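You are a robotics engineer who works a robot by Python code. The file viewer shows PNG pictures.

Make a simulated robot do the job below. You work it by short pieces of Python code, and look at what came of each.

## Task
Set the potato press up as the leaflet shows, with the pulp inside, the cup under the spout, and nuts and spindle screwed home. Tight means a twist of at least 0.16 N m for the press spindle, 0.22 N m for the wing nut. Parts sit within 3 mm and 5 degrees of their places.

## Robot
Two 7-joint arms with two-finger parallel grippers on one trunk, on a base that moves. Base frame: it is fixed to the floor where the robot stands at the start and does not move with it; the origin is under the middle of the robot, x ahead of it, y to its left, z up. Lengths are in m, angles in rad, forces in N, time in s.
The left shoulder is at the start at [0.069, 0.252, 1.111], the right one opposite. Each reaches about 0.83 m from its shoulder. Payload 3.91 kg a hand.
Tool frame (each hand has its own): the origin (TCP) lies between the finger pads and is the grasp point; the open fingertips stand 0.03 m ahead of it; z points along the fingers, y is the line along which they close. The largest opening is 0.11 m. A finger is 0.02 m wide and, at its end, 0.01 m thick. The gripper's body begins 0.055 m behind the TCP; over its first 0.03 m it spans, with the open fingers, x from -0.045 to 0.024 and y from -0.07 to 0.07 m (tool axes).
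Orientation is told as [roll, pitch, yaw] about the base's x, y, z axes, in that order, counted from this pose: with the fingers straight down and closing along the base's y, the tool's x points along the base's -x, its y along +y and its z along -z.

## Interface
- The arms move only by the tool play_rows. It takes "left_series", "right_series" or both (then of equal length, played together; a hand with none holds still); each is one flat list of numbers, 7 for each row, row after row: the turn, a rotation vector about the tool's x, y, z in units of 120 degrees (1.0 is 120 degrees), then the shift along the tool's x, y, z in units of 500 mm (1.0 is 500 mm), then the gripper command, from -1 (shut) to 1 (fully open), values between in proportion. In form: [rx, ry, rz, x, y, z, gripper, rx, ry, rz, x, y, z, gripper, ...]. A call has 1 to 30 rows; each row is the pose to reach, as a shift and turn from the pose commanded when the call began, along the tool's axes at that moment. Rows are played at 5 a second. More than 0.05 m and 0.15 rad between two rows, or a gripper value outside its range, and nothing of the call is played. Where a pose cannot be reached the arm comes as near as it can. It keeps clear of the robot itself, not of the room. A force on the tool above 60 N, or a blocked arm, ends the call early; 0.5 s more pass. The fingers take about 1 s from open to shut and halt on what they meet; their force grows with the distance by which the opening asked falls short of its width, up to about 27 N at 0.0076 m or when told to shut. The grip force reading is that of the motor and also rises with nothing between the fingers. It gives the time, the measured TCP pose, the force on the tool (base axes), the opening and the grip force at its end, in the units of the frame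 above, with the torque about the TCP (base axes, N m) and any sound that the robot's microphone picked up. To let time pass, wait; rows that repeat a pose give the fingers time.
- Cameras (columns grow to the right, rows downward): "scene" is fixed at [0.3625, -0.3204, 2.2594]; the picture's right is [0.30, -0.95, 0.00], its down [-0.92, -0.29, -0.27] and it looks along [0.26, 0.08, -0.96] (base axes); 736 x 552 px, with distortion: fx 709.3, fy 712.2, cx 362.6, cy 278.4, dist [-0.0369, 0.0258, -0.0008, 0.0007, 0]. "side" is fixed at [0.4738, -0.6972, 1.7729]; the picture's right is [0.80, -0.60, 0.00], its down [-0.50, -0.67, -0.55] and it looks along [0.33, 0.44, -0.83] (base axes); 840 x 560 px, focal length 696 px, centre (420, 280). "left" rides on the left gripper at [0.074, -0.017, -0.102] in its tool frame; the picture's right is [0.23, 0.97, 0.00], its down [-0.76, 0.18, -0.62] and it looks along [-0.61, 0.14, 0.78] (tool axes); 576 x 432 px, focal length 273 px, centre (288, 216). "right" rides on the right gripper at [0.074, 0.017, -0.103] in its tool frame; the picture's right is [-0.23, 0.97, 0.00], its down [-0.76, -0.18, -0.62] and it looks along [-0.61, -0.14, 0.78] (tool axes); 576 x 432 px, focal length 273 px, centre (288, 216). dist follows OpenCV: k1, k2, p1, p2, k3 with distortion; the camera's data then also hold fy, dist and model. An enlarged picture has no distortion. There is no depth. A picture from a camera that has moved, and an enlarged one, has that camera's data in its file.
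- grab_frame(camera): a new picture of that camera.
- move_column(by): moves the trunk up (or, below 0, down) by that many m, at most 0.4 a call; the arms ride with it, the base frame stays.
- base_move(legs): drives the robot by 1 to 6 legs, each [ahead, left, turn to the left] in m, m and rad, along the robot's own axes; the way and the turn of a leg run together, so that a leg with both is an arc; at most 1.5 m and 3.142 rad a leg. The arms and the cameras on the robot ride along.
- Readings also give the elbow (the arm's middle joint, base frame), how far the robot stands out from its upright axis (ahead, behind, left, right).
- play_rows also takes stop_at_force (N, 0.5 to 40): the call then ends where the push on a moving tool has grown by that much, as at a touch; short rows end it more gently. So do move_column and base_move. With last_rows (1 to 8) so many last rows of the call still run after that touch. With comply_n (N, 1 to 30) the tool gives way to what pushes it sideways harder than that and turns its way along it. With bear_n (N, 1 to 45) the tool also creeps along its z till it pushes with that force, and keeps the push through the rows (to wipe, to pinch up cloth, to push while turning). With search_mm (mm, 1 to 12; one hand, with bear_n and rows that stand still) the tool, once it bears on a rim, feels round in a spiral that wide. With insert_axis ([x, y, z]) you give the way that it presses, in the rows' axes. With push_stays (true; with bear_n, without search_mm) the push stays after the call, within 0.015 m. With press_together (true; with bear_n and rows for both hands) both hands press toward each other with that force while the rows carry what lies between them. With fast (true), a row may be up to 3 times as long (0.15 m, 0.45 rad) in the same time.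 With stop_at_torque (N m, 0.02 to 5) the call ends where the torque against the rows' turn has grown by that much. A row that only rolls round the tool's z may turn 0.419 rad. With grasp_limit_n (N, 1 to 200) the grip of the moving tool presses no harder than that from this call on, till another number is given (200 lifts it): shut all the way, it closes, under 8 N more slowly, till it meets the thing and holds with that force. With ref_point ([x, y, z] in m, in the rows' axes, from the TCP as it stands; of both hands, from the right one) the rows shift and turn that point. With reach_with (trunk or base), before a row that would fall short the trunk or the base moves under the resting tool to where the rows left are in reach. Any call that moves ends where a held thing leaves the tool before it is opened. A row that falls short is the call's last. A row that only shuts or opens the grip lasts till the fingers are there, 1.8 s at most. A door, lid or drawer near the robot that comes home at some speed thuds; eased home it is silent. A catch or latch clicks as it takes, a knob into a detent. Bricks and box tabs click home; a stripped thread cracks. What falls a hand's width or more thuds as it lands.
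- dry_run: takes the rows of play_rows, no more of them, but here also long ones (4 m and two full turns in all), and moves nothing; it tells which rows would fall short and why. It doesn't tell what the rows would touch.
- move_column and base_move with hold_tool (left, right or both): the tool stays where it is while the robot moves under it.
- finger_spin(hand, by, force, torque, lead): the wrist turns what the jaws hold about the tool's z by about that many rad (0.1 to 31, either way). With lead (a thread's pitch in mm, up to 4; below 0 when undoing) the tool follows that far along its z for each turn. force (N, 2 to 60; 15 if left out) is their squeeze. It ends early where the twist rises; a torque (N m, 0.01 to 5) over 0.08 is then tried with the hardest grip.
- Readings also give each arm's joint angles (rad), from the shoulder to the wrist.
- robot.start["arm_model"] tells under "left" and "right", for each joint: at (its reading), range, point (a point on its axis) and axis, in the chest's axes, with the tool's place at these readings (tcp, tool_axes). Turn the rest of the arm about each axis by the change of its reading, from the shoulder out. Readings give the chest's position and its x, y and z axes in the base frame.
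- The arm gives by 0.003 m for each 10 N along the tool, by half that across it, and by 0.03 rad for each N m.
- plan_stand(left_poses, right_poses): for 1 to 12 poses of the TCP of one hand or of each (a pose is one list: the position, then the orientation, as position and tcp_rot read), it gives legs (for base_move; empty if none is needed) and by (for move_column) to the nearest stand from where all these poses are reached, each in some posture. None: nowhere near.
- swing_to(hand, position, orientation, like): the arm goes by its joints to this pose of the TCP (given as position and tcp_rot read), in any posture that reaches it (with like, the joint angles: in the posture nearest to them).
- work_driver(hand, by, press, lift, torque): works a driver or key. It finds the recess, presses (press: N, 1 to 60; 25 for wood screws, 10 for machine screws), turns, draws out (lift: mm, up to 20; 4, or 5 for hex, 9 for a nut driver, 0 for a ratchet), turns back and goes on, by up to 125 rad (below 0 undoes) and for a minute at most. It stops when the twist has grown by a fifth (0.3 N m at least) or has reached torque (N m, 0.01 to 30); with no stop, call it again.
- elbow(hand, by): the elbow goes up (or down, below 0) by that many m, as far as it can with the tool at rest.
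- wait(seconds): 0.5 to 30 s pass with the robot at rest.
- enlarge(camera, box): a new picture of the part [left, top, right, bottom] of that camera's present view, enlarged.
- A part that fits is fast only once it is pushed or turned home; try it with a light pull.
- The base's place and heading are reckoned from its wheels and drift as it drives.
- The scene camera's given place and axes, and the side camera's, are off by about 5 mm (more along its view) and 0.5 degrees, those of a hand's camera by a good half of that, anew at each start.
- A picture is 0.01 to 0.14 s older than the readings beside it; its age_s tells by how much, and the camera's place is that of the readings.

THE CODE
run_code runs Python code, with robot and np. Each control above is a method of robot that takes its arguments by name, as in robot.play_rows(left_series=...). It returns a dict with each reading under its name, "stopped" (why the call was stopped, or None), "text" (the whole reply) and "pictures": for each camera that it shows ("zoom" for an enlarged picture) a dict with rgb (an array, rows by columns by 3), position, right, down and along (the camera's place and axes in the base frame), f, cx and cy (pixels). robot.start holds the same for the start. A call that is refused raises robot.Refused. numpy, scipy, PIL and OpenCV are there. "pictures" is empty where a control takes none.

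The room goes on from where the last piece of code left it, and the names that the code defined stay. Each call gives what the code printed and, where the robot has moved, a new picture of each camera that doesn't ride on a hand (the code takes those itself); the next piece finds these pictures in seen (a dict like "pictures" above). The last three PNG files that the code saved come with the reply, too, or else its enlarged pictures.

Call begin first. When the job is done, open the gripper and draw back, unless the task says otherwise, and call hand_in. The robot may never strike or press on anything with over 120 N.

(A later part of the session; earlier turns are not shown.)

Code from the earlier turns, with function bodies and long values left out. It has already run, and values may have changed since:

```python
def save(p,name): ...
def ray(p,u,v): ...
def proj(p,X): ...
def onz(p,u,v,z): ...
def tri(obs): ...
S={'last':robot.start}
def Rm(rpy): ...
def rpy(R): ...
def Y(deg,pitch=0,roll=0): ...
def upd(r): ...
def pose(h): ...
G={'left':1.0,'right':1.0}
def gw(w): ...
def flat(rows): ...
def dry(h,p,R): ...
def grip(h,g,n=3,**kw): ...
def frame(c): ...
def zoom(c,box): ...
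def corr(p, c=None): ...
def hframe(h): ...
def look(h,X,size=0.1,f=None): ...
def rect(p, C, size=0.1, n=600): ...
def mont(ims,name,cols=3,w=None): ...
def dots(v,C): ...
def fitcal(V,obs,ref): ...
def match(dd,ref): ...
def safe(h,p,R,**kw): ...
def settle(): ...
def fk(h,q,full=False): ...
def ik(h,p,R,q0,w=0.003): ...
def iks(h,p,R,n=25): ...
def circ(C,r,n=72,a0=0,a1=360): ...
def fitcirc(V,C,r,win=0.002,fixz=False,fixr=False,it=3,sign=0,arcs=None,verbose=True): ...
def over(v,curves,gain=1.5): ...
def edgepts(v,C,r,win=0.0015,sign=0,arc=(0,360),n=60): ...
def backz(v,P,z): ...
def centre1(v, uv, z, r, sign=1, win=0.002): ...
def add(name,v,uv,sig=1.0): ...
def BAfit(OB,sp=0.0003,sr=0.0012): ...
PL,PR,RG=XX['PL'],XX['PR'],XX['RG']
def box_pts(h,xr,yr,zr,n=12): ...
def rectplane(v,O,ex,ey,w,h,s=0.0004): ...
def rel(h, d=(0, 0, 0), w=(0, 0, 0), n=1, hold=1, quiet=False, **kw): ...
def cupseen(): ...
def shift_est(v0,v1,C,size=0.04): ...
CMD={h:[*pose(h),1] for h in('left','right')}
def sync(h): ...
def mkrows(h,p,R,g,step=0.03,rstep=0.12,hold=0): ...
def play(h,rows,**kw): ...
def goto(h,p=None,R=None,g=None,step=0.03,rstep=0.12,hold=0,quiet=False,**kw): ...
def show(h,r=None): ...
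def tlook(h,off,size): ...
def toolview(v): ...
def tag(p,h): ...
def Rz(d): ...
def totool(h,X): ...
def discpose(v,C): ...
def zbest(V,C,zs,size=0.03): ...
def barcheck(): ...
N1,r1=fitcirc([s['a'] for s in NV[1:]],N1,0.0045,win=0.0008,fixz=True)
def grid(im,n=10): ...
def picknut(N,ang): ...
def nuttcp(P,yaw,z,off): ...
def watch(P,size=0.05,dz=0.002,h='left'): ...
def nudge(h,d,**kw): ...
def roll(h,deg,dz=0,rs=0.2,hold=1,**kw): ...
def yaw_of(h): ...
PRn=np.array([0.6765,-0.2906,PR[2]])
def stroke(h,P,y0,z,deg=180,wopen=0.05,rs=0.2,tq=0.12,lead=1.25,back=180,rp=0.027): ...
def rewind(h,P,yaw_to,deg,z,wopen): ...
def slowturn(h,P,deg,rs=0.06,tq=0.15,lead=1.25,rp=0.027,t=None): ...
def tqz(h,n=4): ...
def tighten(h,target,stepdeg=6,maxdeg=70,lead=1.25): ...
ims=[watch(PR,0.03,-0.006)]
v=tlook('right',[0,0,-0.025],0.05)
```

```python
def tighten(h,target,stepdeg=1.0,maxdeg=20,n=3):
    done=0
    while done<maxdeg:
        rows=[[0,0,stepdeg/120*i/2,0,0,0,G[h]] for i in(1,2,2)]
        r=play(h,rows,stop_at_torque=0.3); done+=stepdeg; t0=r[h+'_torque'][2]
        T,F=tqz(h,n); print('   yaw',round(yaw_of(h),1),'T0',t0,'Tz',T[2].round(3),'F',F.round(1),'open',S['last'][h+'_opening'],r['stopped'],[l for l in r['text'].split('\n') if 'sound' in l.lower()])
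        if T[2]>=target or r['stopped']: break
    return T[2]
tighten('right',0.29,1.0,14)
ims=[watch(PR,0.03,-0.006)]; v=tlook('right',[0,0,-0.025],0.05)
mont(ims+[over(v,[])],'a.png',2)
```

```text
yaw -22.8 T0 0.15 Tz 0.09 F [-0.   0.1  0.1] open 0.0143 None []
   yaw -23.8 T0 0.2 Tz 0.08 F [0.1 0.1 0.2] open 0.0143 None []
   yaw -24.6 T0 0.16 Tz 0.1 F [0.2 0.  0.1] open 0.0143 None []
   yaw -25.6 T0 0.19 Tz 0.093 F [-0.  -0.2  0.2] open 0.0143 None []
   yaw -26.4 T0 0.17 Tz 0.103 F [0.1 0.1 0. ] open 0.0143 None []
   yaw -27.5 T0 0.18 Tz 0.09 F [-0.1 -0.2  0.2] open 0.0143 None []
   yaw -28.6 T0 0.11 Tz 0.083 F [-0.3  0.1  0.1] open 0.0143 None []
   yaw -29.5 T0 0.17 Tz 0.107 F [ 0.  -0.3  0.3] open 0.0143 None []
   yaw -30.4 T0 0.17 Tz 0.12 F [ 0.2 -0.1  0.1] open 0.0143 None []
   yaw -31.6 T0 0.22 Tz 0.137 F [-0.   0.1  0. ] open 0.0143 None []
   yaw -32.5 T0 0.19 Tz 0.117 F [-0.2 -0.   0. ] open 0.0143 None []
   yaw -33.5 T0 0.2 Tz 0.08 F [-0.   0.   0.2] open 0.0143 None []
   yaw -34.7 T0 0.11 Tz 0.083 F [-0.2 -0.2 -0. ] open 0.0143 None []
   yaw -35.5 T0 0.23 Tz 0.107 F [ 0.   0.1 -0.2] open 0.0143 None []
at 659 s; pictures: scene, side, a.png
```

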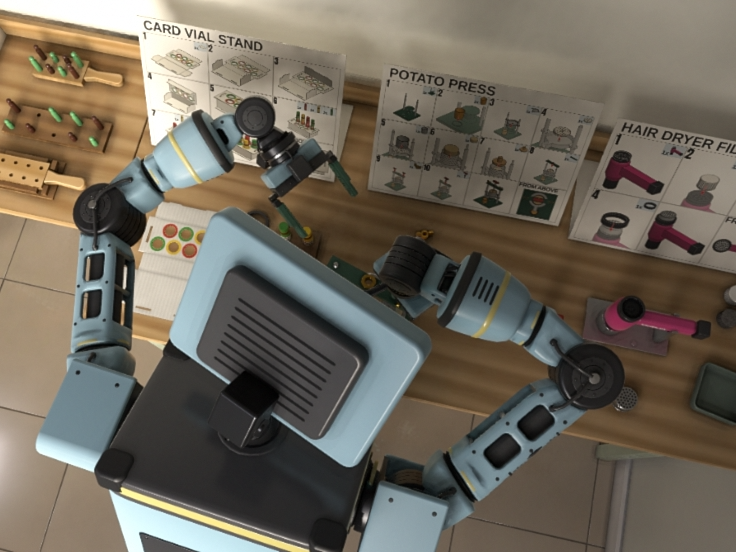

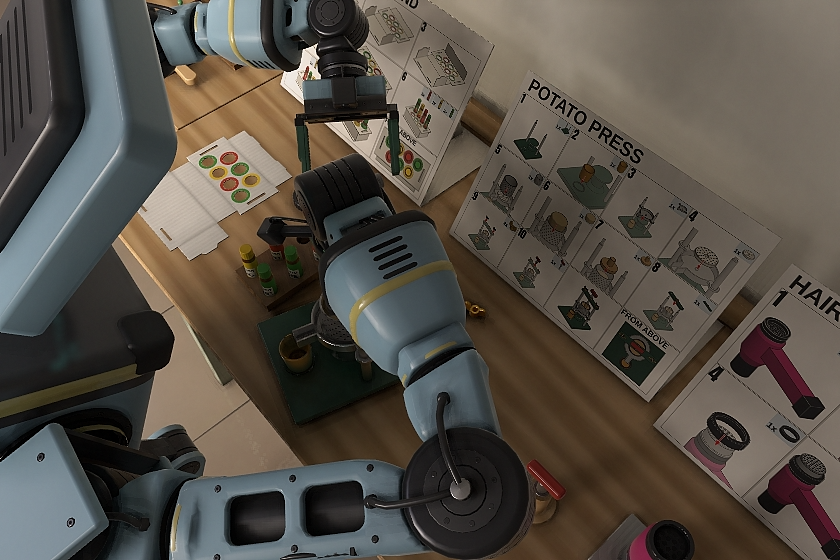

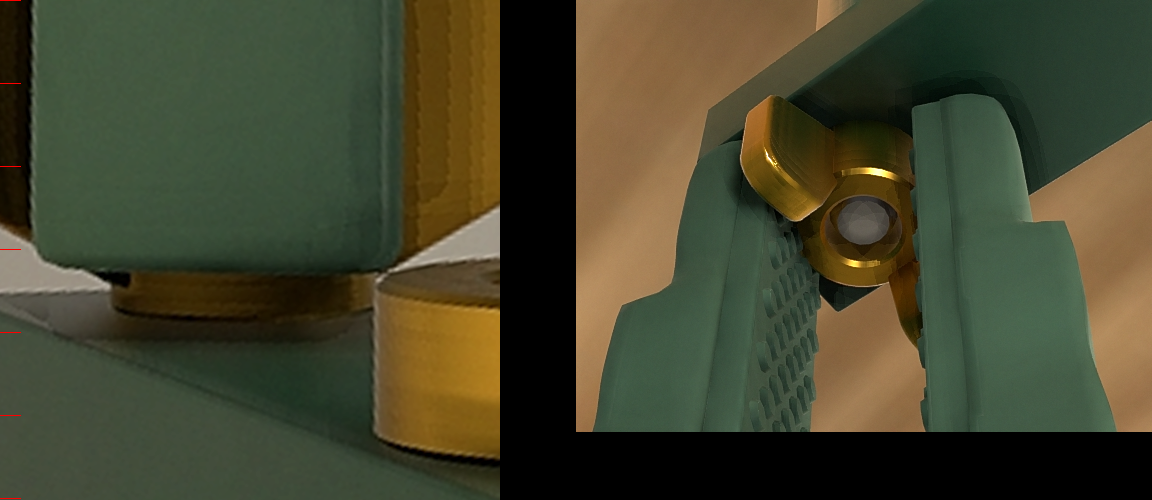

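```python
T,F=tqz('right',4); print(T)
r=roll('right',32,dz=0.0001,rs=0.02,hold=0,stop_at_torque=round(0.33-T[2],2)); print(r['text'])
ims=[watch(PR,0.03,-0.006)]; v=tlook('right',[0,0,-0.025],0.05)
mont(ims+[over(v,[])],'a.png',2)
```

```text
[-0.0075 -0.0125  0.09  ]
right t 667.4 p [0.6765, -0.2903, 1.0522] rpy [  0.3  -0.2 -54.6] F [-0.1, -0.7, -0.1] T [-0.02, -0.02, 0.09] open 0.0141 gf 27.1 stop stopped in row 18 (right hand): the torque grew by the amount asked; the commanded pose is now the measured one
time_s: 667.4
left_position: [0.7951, -0.1, 1.0649]
left_tcp_rot: [-0.007, -1.047, -2.105]
left_contact_force: [-0.6, 0.1, 0.4]
left_torque: [0.02, 0.01, 0.01]
left_opening: 0.1096
left_grasp_force: 0.0
left_joint angles: [1.944, 0.48, -1.302, 1.297, 2.428, -1.457, -1.281]
left_elbow: [0.6438, 0.2336, 1.1097]
right_position: [0.6765, -0.2903, 1.0522]
right_tcp_rot: [0.005, -0.003, -0.953]
right_contact_force: [-0.1, -0.7, -0.1]
right_torque: [-0.02, -0.02, 0.09]
right_opening: 0.0141
right_grasp_force: 27.1
right_joint angles: [2.372, 0.698, -1.576, 2.103, 1.883, -1.618, 2.368]
right_elbow: [0.5993, -0.5903, 1.2205]
right joints allow a turn about the tool's z of: [0.698, -5.411]
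trunk travel left (down, up): [-0.395, 0.12]
robot x, y, heading: [0.2749, -0.1473, 0.003]
stands out: [0.669, 0.293, 0.457, 0.505]
chest position: [0.3209, -0.1471, 1.1404]
chest axes: [[0.8886, 0.0027, -0.4587], [-0.003, 1.0, 0.0], [0.4587, 0.0014, 0.8886]]
stopped in row 18 (right hand): the torque grew by the amount asked; the commanded pose is now the measured one
at 667 s; pictures: scene, side, a.png
```

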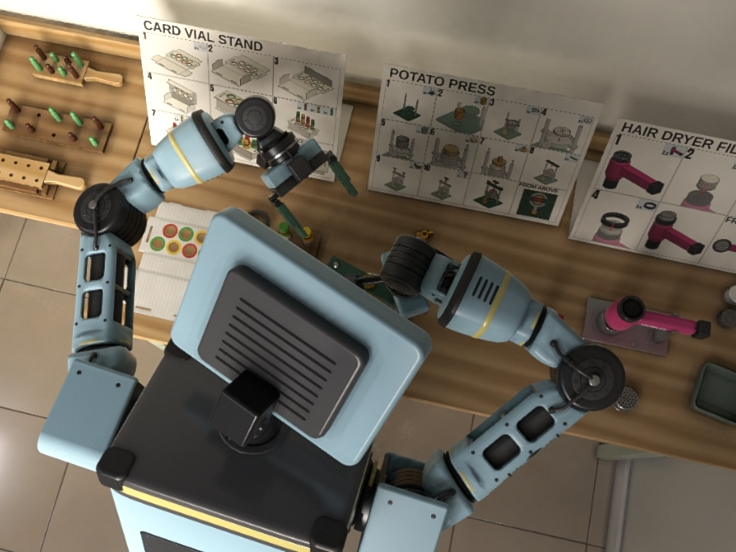

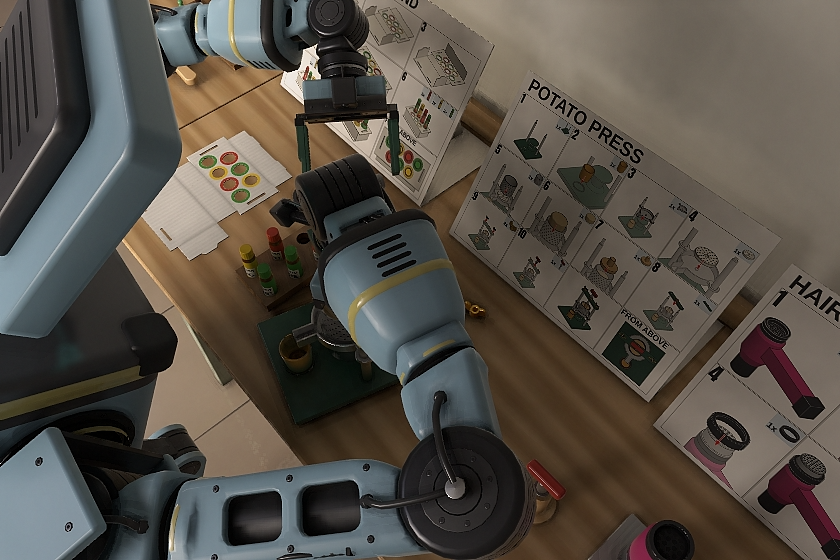

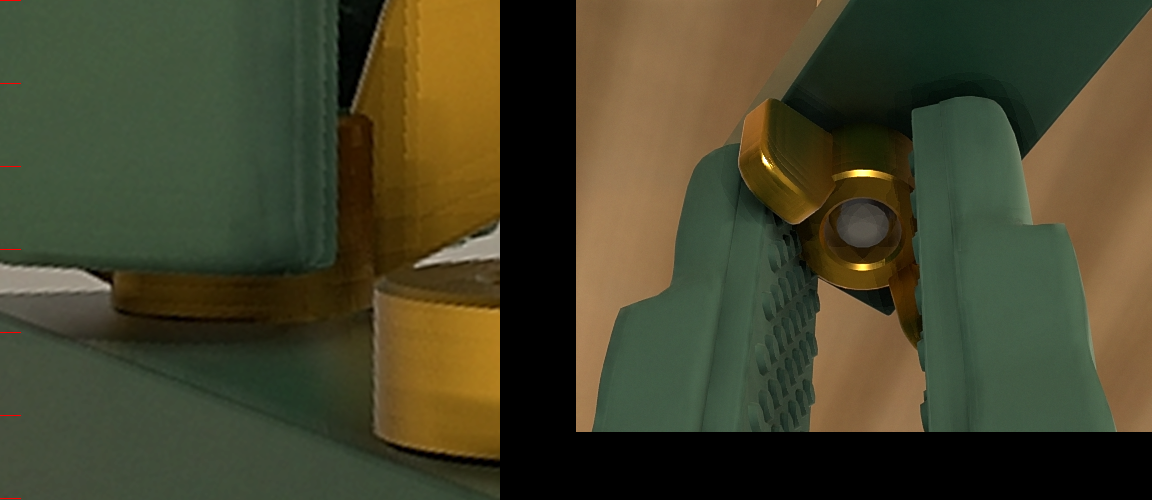

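```python
T,F=tqz('right',4); print(T); y0=yaw_of('right')
r=roll('right',10,rs=0.012,hold=0,stop_at_torque=round(0.29-T[2],2)); print('turned',y0-yaw_of('right'))
# ease the wings off the pads, open and rise
roll('right',-5,rs=0.03)
grip('right',gw(0.05),n=3); sync('right')
p=CMD['right'][0].copy(); goto('right',[p[0],p[1],1.11],step=0.008,hold=1,stop_at_force=4)
goto('right',[p[0],p[1]+0.04,1.11],Y(0),g=1,hold=1); settle()
f=hframe('right'); a=look('right',PR,0.06,f); b=look('right',PL,0.04,f)
mont([watch(PR,0.05,-0.003),over(a,[circ(PR,0.003,12)]),over(b,[circ(PL,0.003,12)])],'a.png',3)
```

```text
[-0.0075 -0.02    0.0575]
right t 670.6 p [0.6765, -0.2903, 1.0522] rpy [  0.1  -0.2 -55. ] F [-0.6, 0.2, -0.4] T [-0.03, 0.02, 0.0] open 0.0141 gf 27.2 stop stopped in row 4 (right hand): the torque grew by the amount asked; the commanded pose is now the measured one
turned 0.5729577951308258
right t 671.4 p [0.6766, -0.2904, 1.0523] rpy [  0.2  -0.2 -50.4] F [0.3, -0.4, -0.2] T [-0.01, 0.02, -0.1] open 0.0141 gf 27.1 stop None
right t 672.6 p [0.6766, -0.2904, 1.0523] rpy [  0.2  -0.2 -50.1] F [0.3, 0.2, -0.8] T [0.0, 0.01, -0.03] open 0.0499 gf 0.1 stop None
right t 675.3 p [0.6772, -0.2911, 1.1105] rpy [  0.2  -0.2 -50.1] F [-0.5, 0.2, -0.4] T [-0.01, -0.01, -0.02] open 0.0499 gf 0.0 stop None
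right t 677.3 p [0.678, -0.2492, 1.109] rpy [-0.1  0.  -0.1] F [0.4, -0.1, -0.8] T [0.0, 0.03, 0.0] open 0.1099 gf 0.0 stop None
at 678 s; pictures: scene, side, a.png
```

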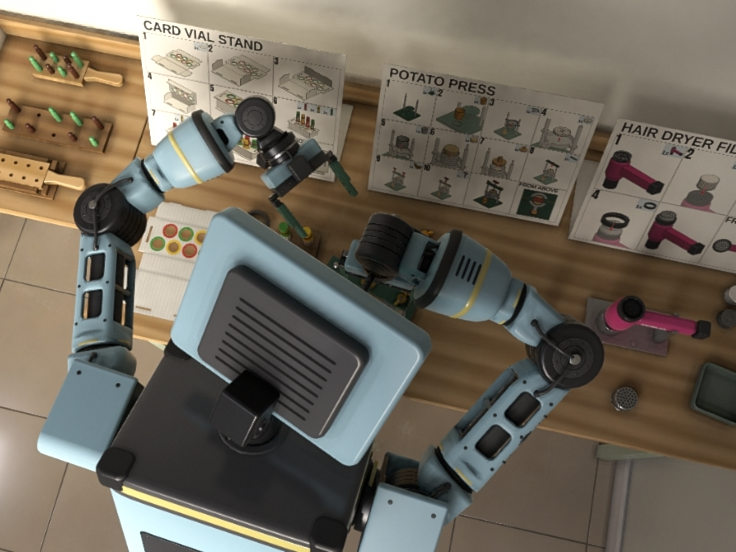

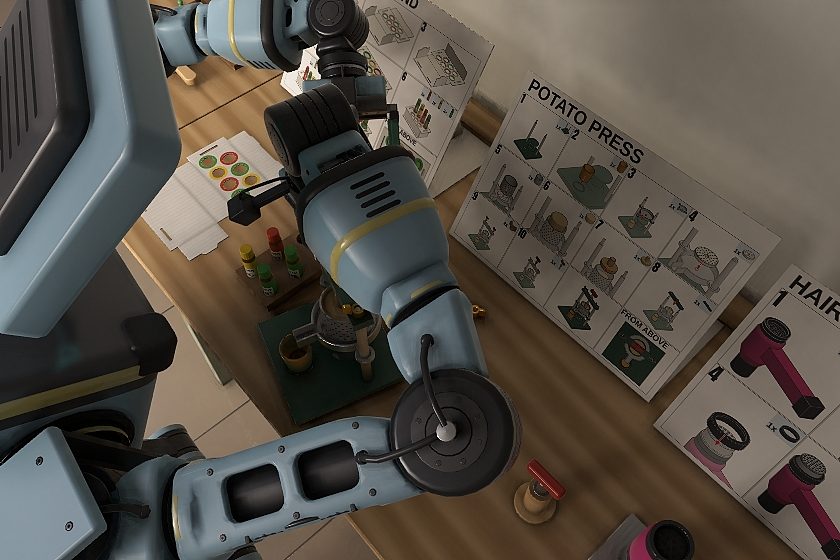

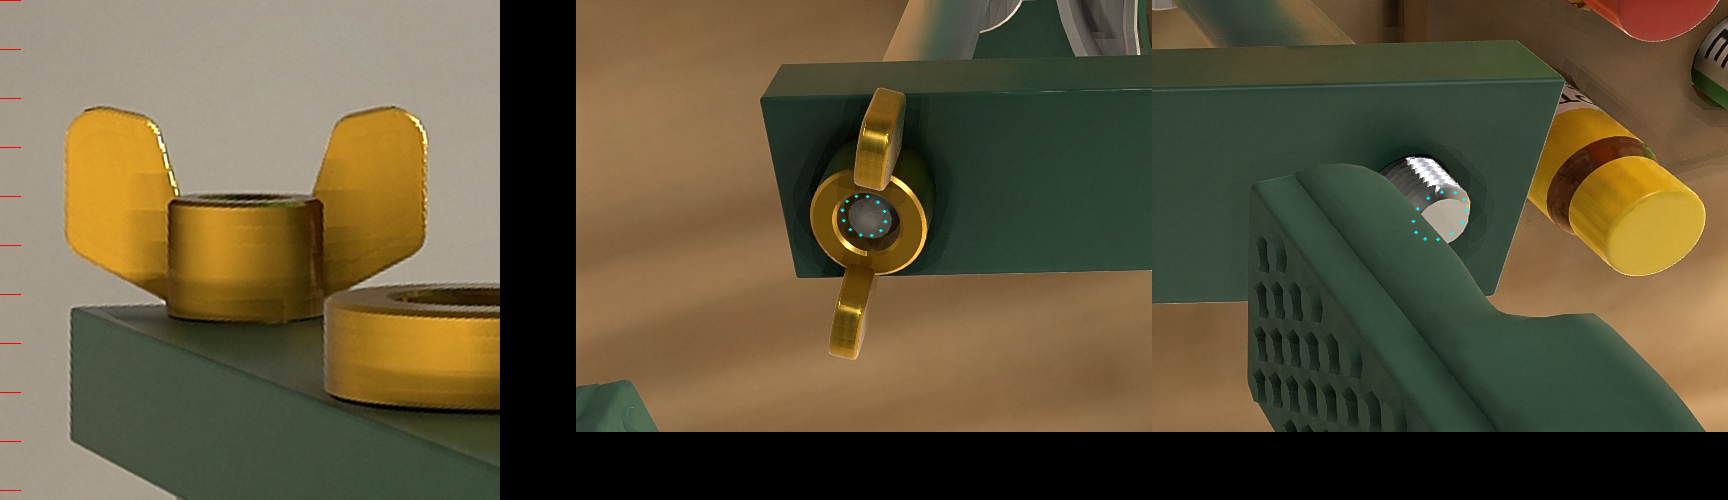

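```python
sync('left')
safe('left',[0.79,0.04,1.068],Y(-114,-60),step=0.02)
safe('right',[0.80,-0.32,1.10],Y(113.1),step=0.025,rstep=0.14)
o,v0,v1,zg=picknut(N1,113.1)
zn=0.8328-zg
Cn,_=fitcirc([v1],[0,0,zn],0.0045,win=0.001,fixz=True)
mont([o,over(v0,[]),over(v1,[circ(Cn,0.0045,18),circ(Cn,0.0077,24),circ(Cn-[0,0,0.0123],0.0077,24)])],'a.png',3)
```

```text
left t 679.9 p [0.7891, 0.0413, 1.0666] rpy [   0.   -59.9 -113.8] F [0.7, 0.6, 0.9] T [0.01, -0.03, -0.04] open 0.1096 gf 0.1 stop None
right t 683.4 p [0.7998, -0.3193, 1.1006] rpy [  0.2  -0.1 113. ] F [0.9, 1.0, 0.2] T [-0.04, 0.04, -0.01] open 0.1099 gf 0.1 stop None
right t 686.0 p [0.8788, -0.2941, 0.9101] rpy [ -0.1  -0.1 113. ] F [-1.1, -0.6, 0.6] T [-0.07, -0.04, -0.05] open 0.0343 gf 0.0 stop None
right t 687.9 p [0.8765, -0.2937, 0.8753] rpy [ -0.2  -0.2 113. ] F [-0.9, -0.7, -0.2] T [0.0, 0.0, 0.0] open 0.0343 gf 0.0 stop None
circle [ 0.8781 -0.2928  0.833 ] r 0.0077 med 0.155 n 87
right t 690.4 p [0.8781, -0.2929, 0.853] rpy [ -0.2  -0.1 113. ] F [-0.4, -0.2, -0.9] T [0.01, -0.01, 0.05] open 0.0343 gf 0.1 stop None
right t 691.8 p [0.8782, -0.2929, 0.853] rpy [ -0.2  -0.1 113. ] F [-0.4, 0.1, 0.4] T [0.01, 0.02, 0.0] open 0.0149 gf 27.1 stop None
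right t 693.6 p [0.8787, -0.2937, 0.8698] rpy [ -0.2  -0.1 113. ] F [-0.1, 0.8, 0.1] T [-0.03, -0.01, 0.0] open 0.0149 gf 27.0 stop None
circle [ 0.0005  0.0003 -0.0202] r 0.00477 med 0.068 n 86
at 694 s; pictures: scene, side, a.png
```

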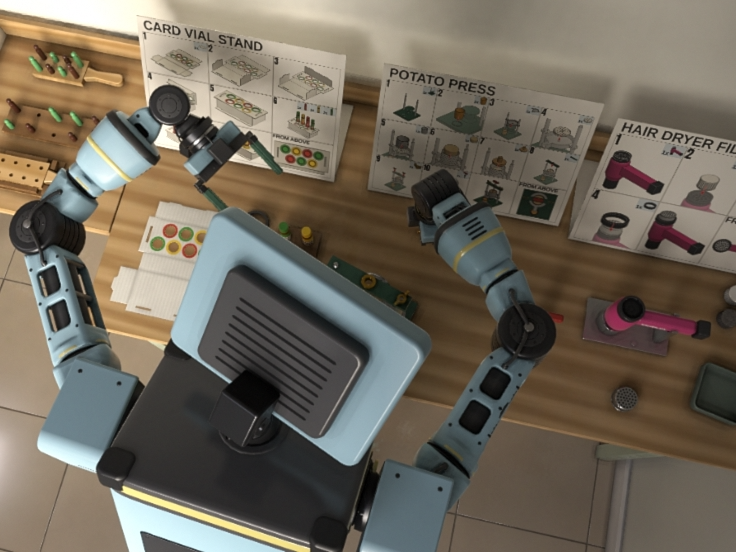

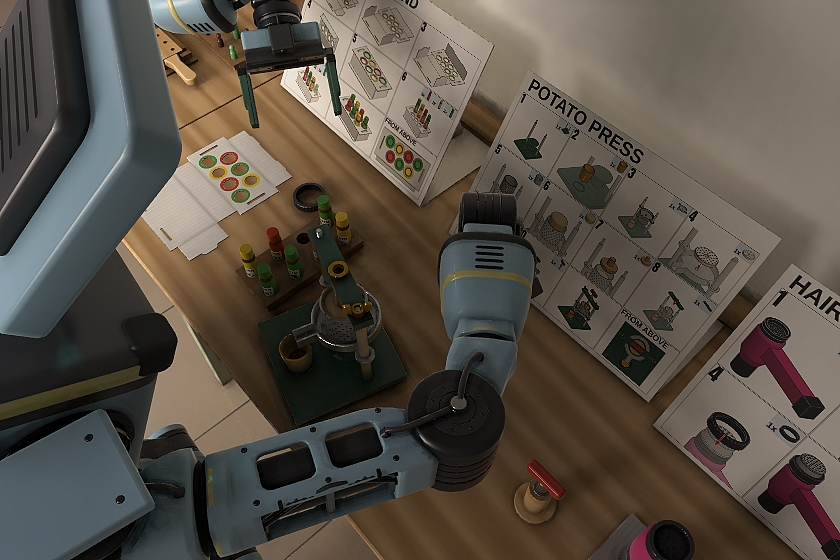

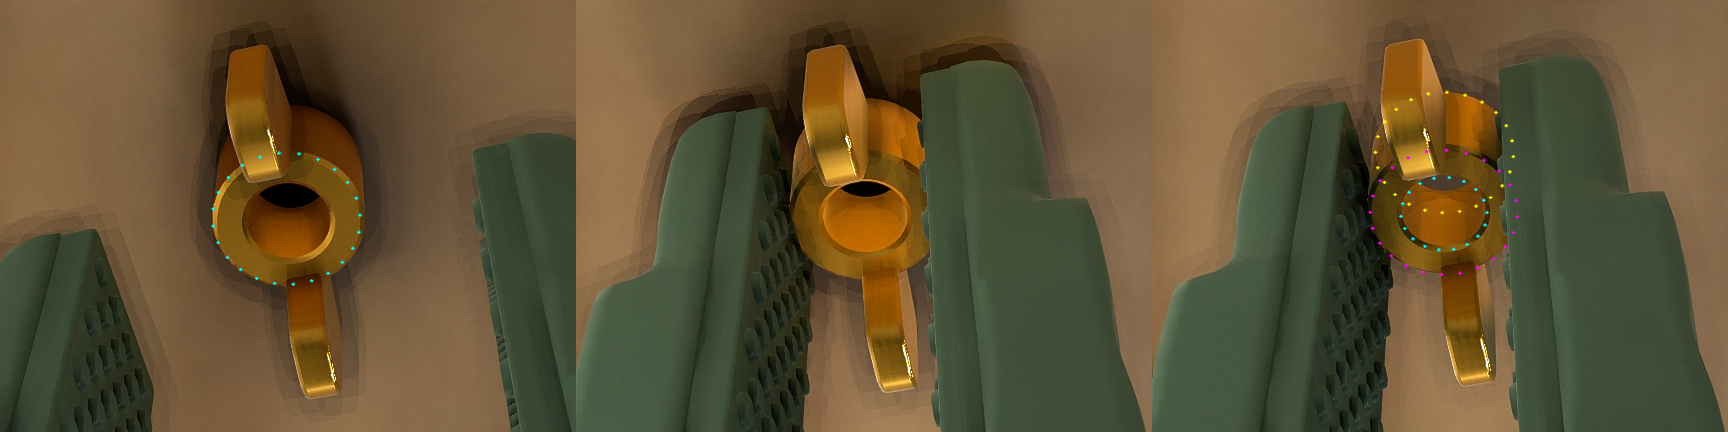

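```python
offn=np.array([0.0004,0.0003,0.8205-zg])
safe('right',[0.84,-0.29,1.11],Y(113.1),step=0.02)
safe('right',nuttcp(PL,113,1.11,offn),Y(113.1),step=0.02)
safe('right',nuttcp(PL,225,1.09,offn),Y(225),rstep=0.14)
print(S['last']['right_joint angles'],dry('right',[PL[0],PL[1],1.06],Y(80)))
goto('right',nuttcp(PL,225,1.066,offn),Y(225),step=0.005,hold=1,stop_at_force=3); settle()
t=totool('right',PL); v=tlook('right',[0,0,-0.032],0.045); print(t,offn)
mont([watch(PL),over(v,[circ(t-[0,0,0.0105],0.0048,18),circ(offn,0.0077,24),circ([offn[0],offn[1],t[2]-0.0105],0.0048,18)])],'a.png',2)
```

```text
right t 697.1 p [0.8382, -0.2891, 1.1075] rpy [  0.   -0.1 113. ] F [-0.5, 0.3, -1.1] T [-0.03, -0.01, 0.0] open 0.0149 gf 26.9 stop None
right t 699.6 p [0.703, -0.1559, 1.1118] rpy [  0.   -0.1 113. ] F [1.2, -0.2, -1.1] T [0.05, 0.0, -0.01] open 0.0149 gf 26.6 stop None
right t 702.8 p [0.7015, -0.1552, 1.0888] rpy [   0.1   -0.2 -134.9] F [1.7, 0.2, 0.4] T [0.02, -0.03, 0.02] open 0.0149 gf 27.2 stop None
[2.265, 0.253, -1.381, 1.724, 1.827, -1.777, -2.407] every row is in reach
right t 704.3 p [0.7037, -0.1563, 1.0663] rpy [   0.1   -0.1 -135. ] F [0.0, 0.1, -0.6] T [0.02, -0.03, 0.0] open 0.0149 gf 26.6 stop None
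[ 0.0001 -0.0002 -0.0382] [ 0.0004  0.0003 -0.0325]
at 705 s; pictures: scene, side, a.png
```

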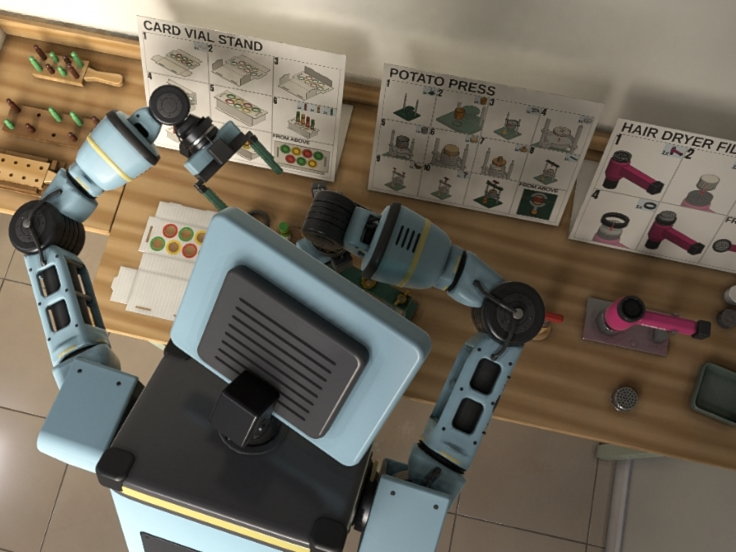

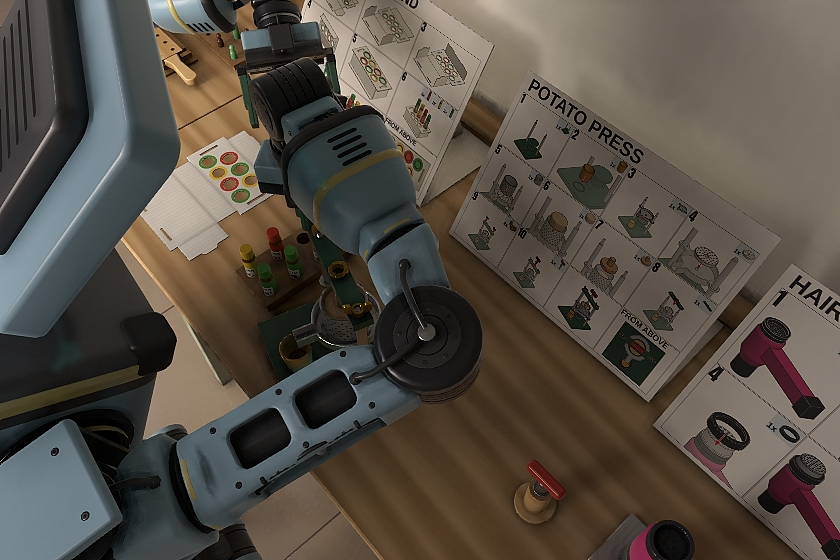

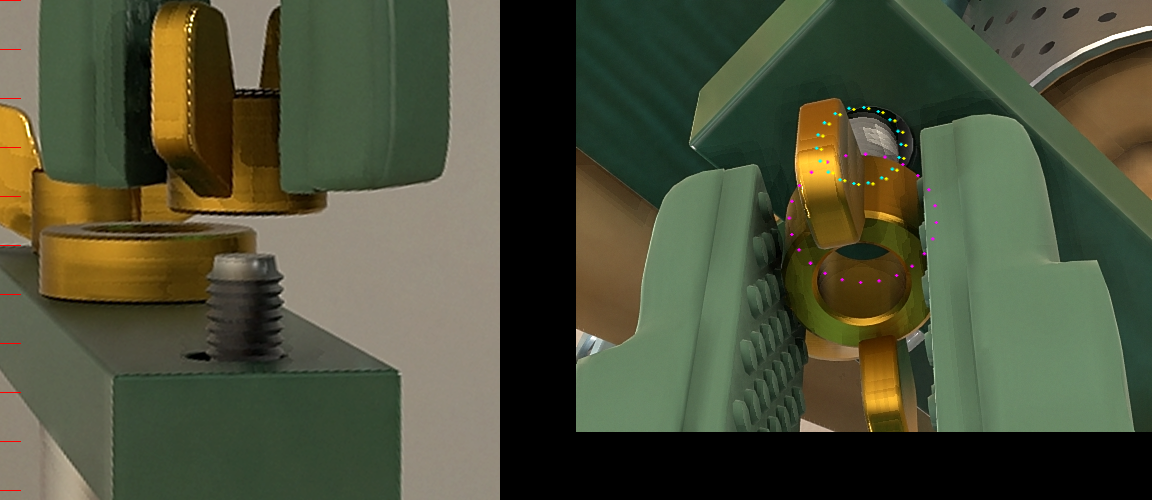

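```python
r=goto('right',nuttcp(PL,225,1.052,offn),Y(225),step=0.001,hold=1,stop_at_force=3); r=settle(); show('right')
ims=[watch(PL)]
if r['right_position'][2]<1.0585:
    for k in range(2):
        r=roll('right',150,bear_n=3,stop_at_torque=0.15,ref_point=[-0.0004,0.0003,0.027]); ims.append(watch(PL))
        if r['stopped']: break
mont(ims,'a.png',3)
```

```text
right t 707.6 p [0.7035, -0.1567, 1.0569] rpy [   0.1   -0.1 -135. ] F [-0.2, 0.1, 0.1] T [-0.03, 0.02, 0.02] open 0.0149 gf 26.9 stop stopped in row 11 (right hand): the force on the tool changed by as much as was asked; the commanded pose now lies on the row's line, as far along as the tool got
right t 708.1 p [0.7035, -0.1567, 1.0569] rpy [   0.1   -0.1 -135. ] F [0.0, -3.3, 0.3] T [-0.05, 0.03, -0.01] open 0.0149 gf 27.0 stop None
right t 711.3 p [0.7032, -0.1574, 1.0559] rpy [ 0.1  0.2 75.3] F [-1.9, -4.1, 2.8] T [-0.09, -0.03, 0.02] open 0.0149 gf 26.8 stop None
right t 714.6 p [0.7032, -0.1553, 1.0556] rpy [  0.2   0.1 -74.9] F [0.4, 0.5, 1.9] T [-0.05, -0.02, 0.01] open 0.014 gf 27.3 stop None
at 715 s; pictures: scene, side, a.png
```

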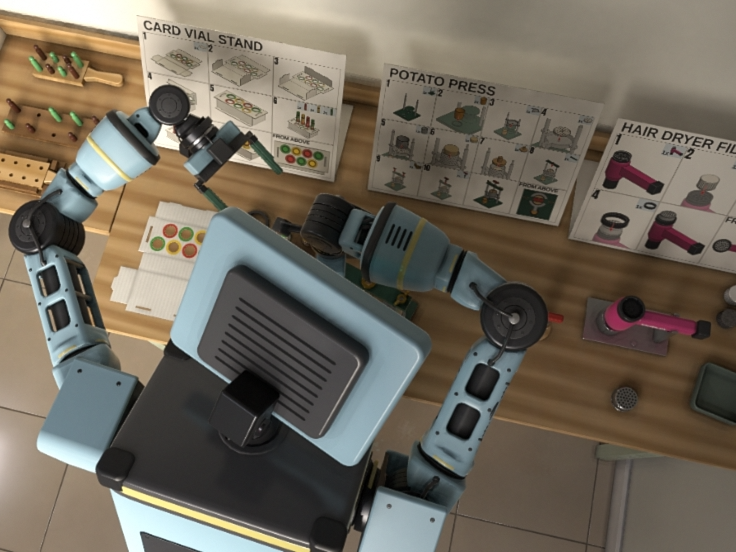

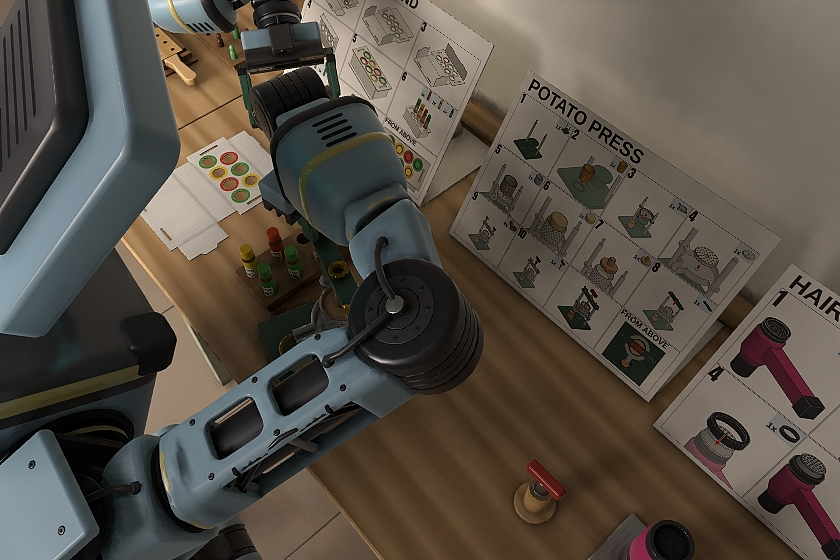

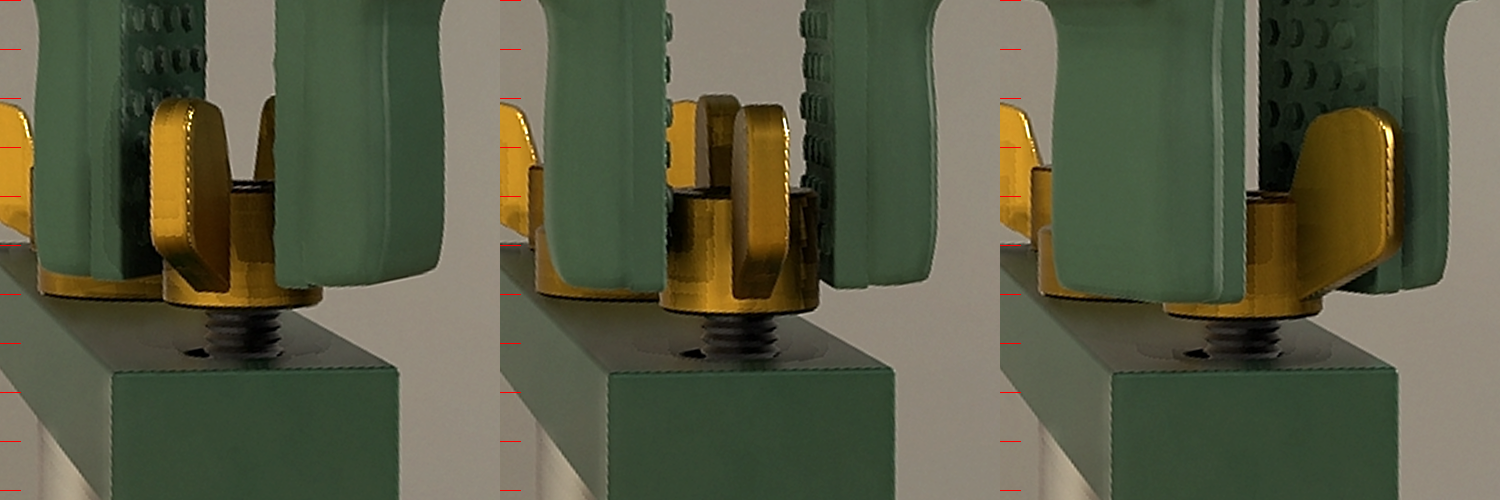

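```python
PLn=np.array([0.7034,-0.1564,PL[2]]); ims=[]
for y0,deg,z in [(115,180,1.0565),(127,182,1.056),(138,193,1.0555),(138,193,1.055),(138,193,1.0545)]:
    r=stroke('right',PLn,y0,z,deg=deg,rs=0.15); ims.append(watch(PL))
    if r['stopped']: break
v=tlook('right',[0,0,-0.025],0.05)
mont(ims+[over(v,[])],'a.png',3,w=450)
```

```text
right t 722.5 p [0.7042, -0.158, 1.0562] rpy [  0.5   0.1 114.9] F [-4.5, -2.6, -0.3] T [-0.02, 0.07, -0.01] open 0.0144 gf 27.0 stop None
right t 727.1 p [0.7032, -0.1555, 1.0558] rpy [ -0.3  -0.5 -65.3] F [-1.3, -6.5, 0.9] T [-0.25, 0.02, 0.02] open 0.0141 gf 26.9 stop None
right t 736.0 p [0.7041, -0.1569, 1.056] rpy [  0.1  -0.2 127.1] F [-2.0, -0.2, 0.7] T [0.0, 0.03, -0.02] open 0.0149 gf 27.0 stop None
right t 741.1 p [0.7048, -0.1573, 1.0546] rpy [ -0.3  -0.1 -55.1] F [1.3, -4.8, -0.4] T [-0.19, -0.08, 0.06] open 0.0142 gf 26.8 stop None
right t 749.1 p [0.7025, -0.1565, 1.0552] rpy [ -0.1  -0.4 138.2] F [-2.3, -2.3, -0.2] T [-0.08, 0.03, -0.03] open 0.0145 gf 27.4 stop None
right t 754.3 p [0.7037, -0.1575, 1.0538] rpy [ -0.1   0.  -54.9] F [-1.7, -6.0, -0.2] T [-0.17, 0.1, 0.06] open 0.0142 gf 26.2 stop None
right t 762.5 p [0.7041, -0.1564, 1.0556] rpy [  0.3   0.  138. ] F [-3.7, -3.3, 0.3] T [-0.06, 0.06, -0.04] open 0.0145 gf 27.0 stop None
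right t 767.5 p [0.7041, -0.1562, 1.0544] rpy [ -0.1   0.1 -55.1] F [-0.9, -3.7, 0.6] T [-0.16, 0.0, 0.03] open 0.0141 gf 27.0 stop None
right t 775.4 p [0.702, -0.1558, 1.0535] rpy [  0.2   0.1 138. ] F [-3.0, -2.5, -0.4] T [-0.05, 0.03, -0.06] open 0.0146 gf 27.0 stop None
right t 780.5 p [0.7049, -0.1579, 1.0536] rpy [ -0.2   0.1 -54.9] F [-1.3, -1.0, -0.3] T [-0.01, 0.05, 0.04] open 0.0139 gf 27.5 stop None
at 780 s; pictures: scene, side, a.png
```

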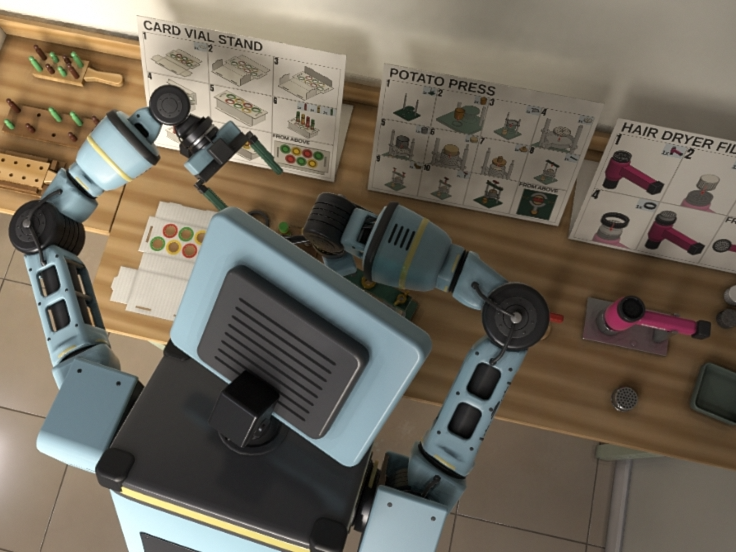

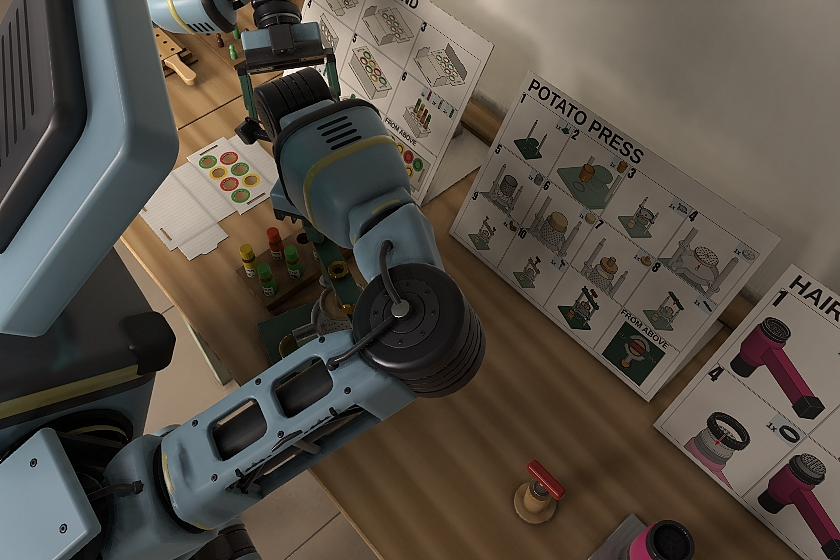

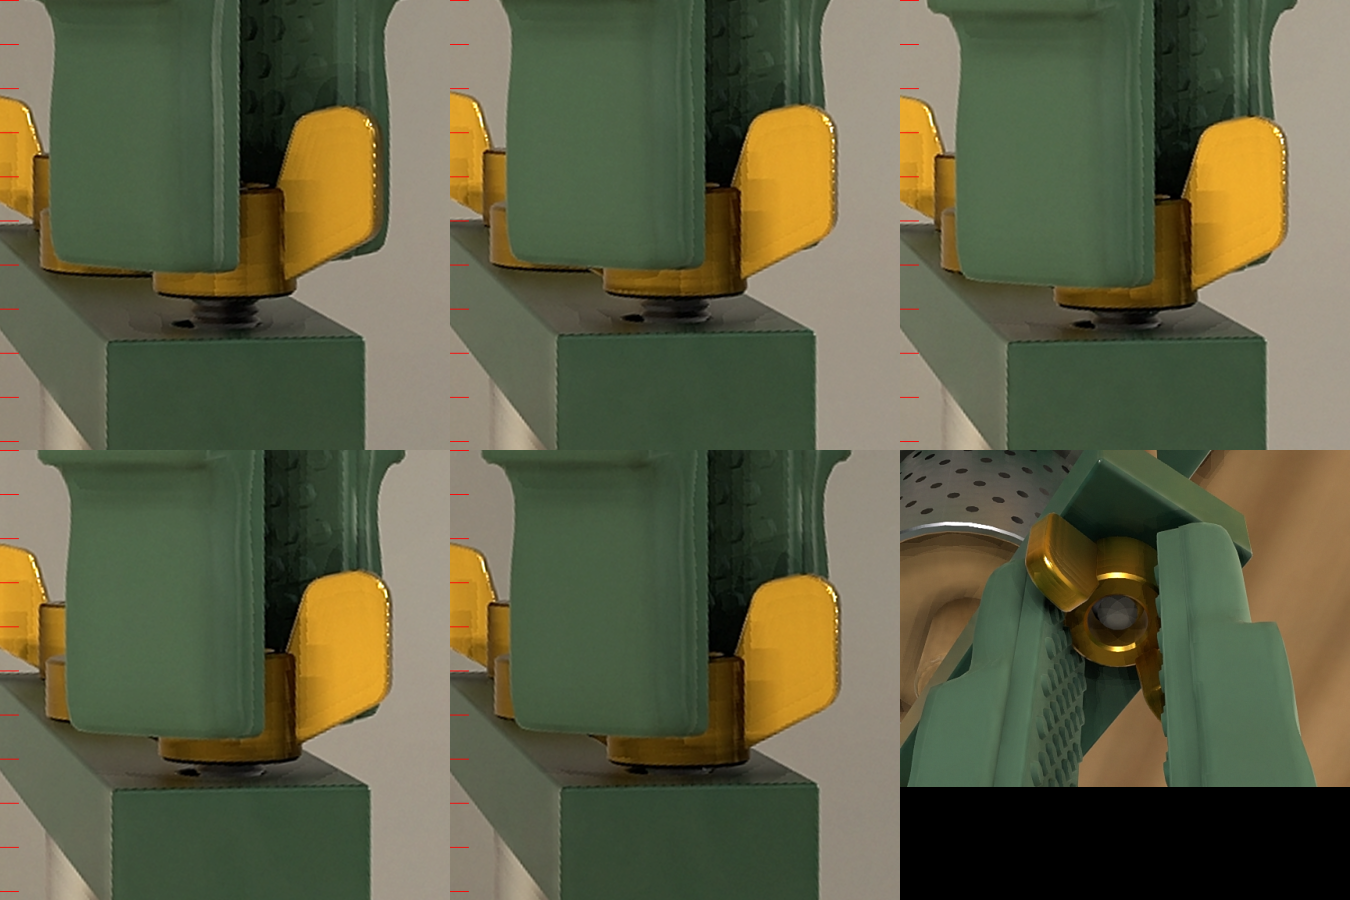

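```python
ims=[]
for k in range(2):
    rewind('right',PLn,140,180,1.0535,0.05); grip('right',-1,n=3)
    r=slowturn('right',PLn,195,rs=0.05,tq=0.15); ims.append(watch(PL,0.03,-0.006))
    if r['stopped'] or r['right_torque'][2]>0.12: break
v=tlook('right',[0,0,-0.025],0.05)
mont(ims+[over(v,[])],'a.png',3)
```

```text
right t 788.3 p [0.7021, -0.1559, 1.0532] rpy [  0.3   0.1 140.1] F [-1.9, -3.6, 0.9] T [0.01, 0.03, -0.01] open 0.0146 gf 26.9 stop None
right t 794.4 p [0.7029, -0.157, 1.051] rpy [-0.1  0.2 57.2] F [-0.1, -3.0, -0.4] T [-0.06, 0.03, 0.02] open 0.014 gf 27.1 stop None
right t 800.6 p [0.7044, -0.1567, 1.0518] rpy [ -0.5   0.1 -26. ] F [-4.3, -4.8, 1.8] T [-0.12, 0.11, 0.03] open 0.014 gf 27.0 stop None
right t 803.3 p [0.7042, -0.1571, 1.0515] rpy [ -0.4   0.  -54.7] F [-4.6, -4.5, 1.0] T [-0.12, 0.03, 0.05] open 0.014 gf 27.1 stop None
right t 811.9 p [0.7033, -0.1565, 1.0534] rpy [ -0.2   0.2 140. ] F [-2.2, -2.0, 0.2] T [0.04, 0.0, -0.03] open 0.0146 gf 26.5 stop None
right t 818.3 p [0.7039, -0.1568, 1.053] rpy [ 0.  -0.1 56.4] F [-1.5, -3.6, 0.0] T [-0.05, 0.03, 0.03] open 0.014 gf 27.0 stop None
right t 826.2 p [0.7041, -0.1568, 1.0529] rpy [-0.2 -0.2 -4.3] F [-0.4, 0.5, 0.0] T [0.02, 0.01, -0.02] open 0.0141 gf 27.3 stop stopped in row 22 (right hand): the torque grew by the amount asked; the commanded pose is now the measured one
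at 826 s; pictures: scene, side, a.png
```

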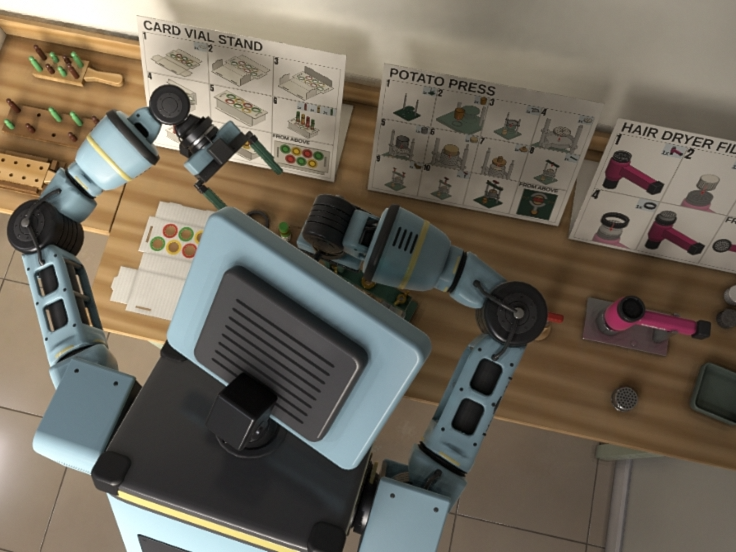

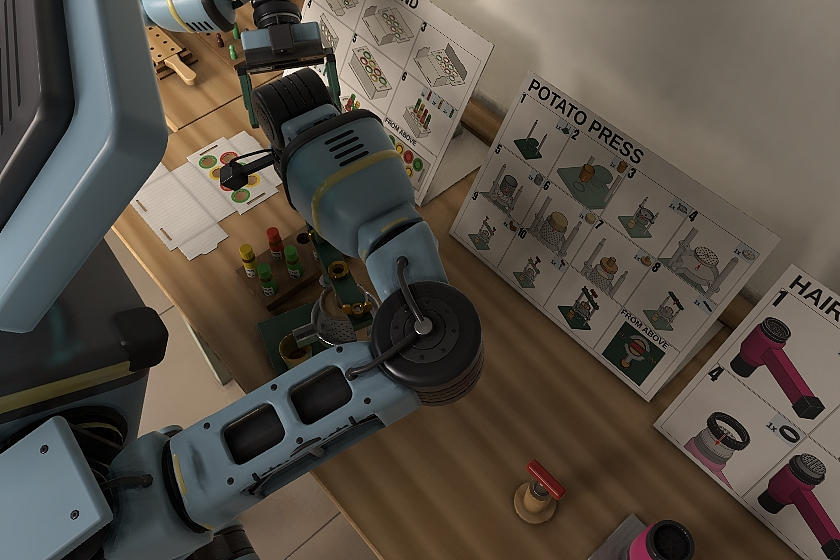

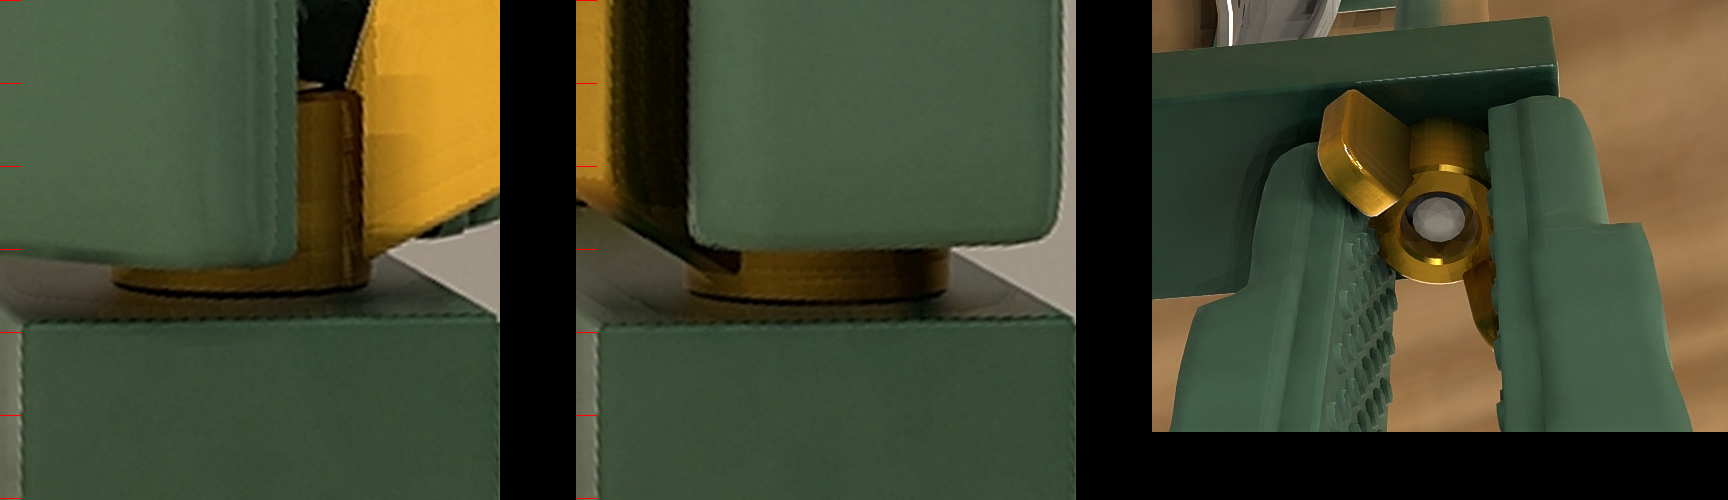

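```python
def totorque(h,target,rs=0.02,maxcalls=2,deg=32,lead=1.25):
    for k in range(maxcalls):
        T,F=tqz(h,4); y0=yaw_of(h)
        r=roll(h,deg,dz=lead*1e-3*deg/360,rs=rs,hold=0,stop_at_torque=round(target-T[2],2)); print('   base',T[2].round(3),'turned',round((y0-yaw_of(h)+180)%360-180,1))
        if r['stopped']: return r
    return r
r=totorque('right',0.33)
if r['stopped']: r=totorque('right',0.29,rs=0.012,maxcalls=1,deg=10)
print(S['last']['right_joint angles'])
v=tlook('right',[0,0,-0.025],0.05)
mont([watch(PL,0.03,-0.006),over(v,[])],'a.png',2)
```

```text
right t 836.5 p [0.704, -0.1569, 1.0528] rpy [  0.1  -0.1 -35.5] F [-0.8, 1.5, 0.2] T [0.03, -0.02, 0.33] open 0.0139 gf 26.9 stop None
   base 0.002 turned 31.2
right t 840.4 p [0.704, -0.1569, 1.0528] rpy [  0.1  -0.1 -39.8] F [-0.2, 0.8, -0.1] T [0.0, 0.0, 0.03] open 0.0138 gf 27.7 stop stopped in row 5 (right hand): the torque grew by the amount asked; the commanded pose is now the measured one
   base 0.118 turned 3.9
right t 843.6 p [0.704, -0.1569, 1.0528] rpy [  0.   -0.1 -40.6] F [-0.5, 0.0, 0.7] T [-0.01, 0.01, 0.08] open 0.0138 gf 27.3 stop stopped in row 3 (right hand): the torque grew by the amount asked; the commanded pose is now the measured one
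   base 0.02 turned 0.9
[2.234, 0.279, -1.508, 1.778, 1.791, -1.648, 2.225]
at 844 s; pictures: scene, side, a.png
```

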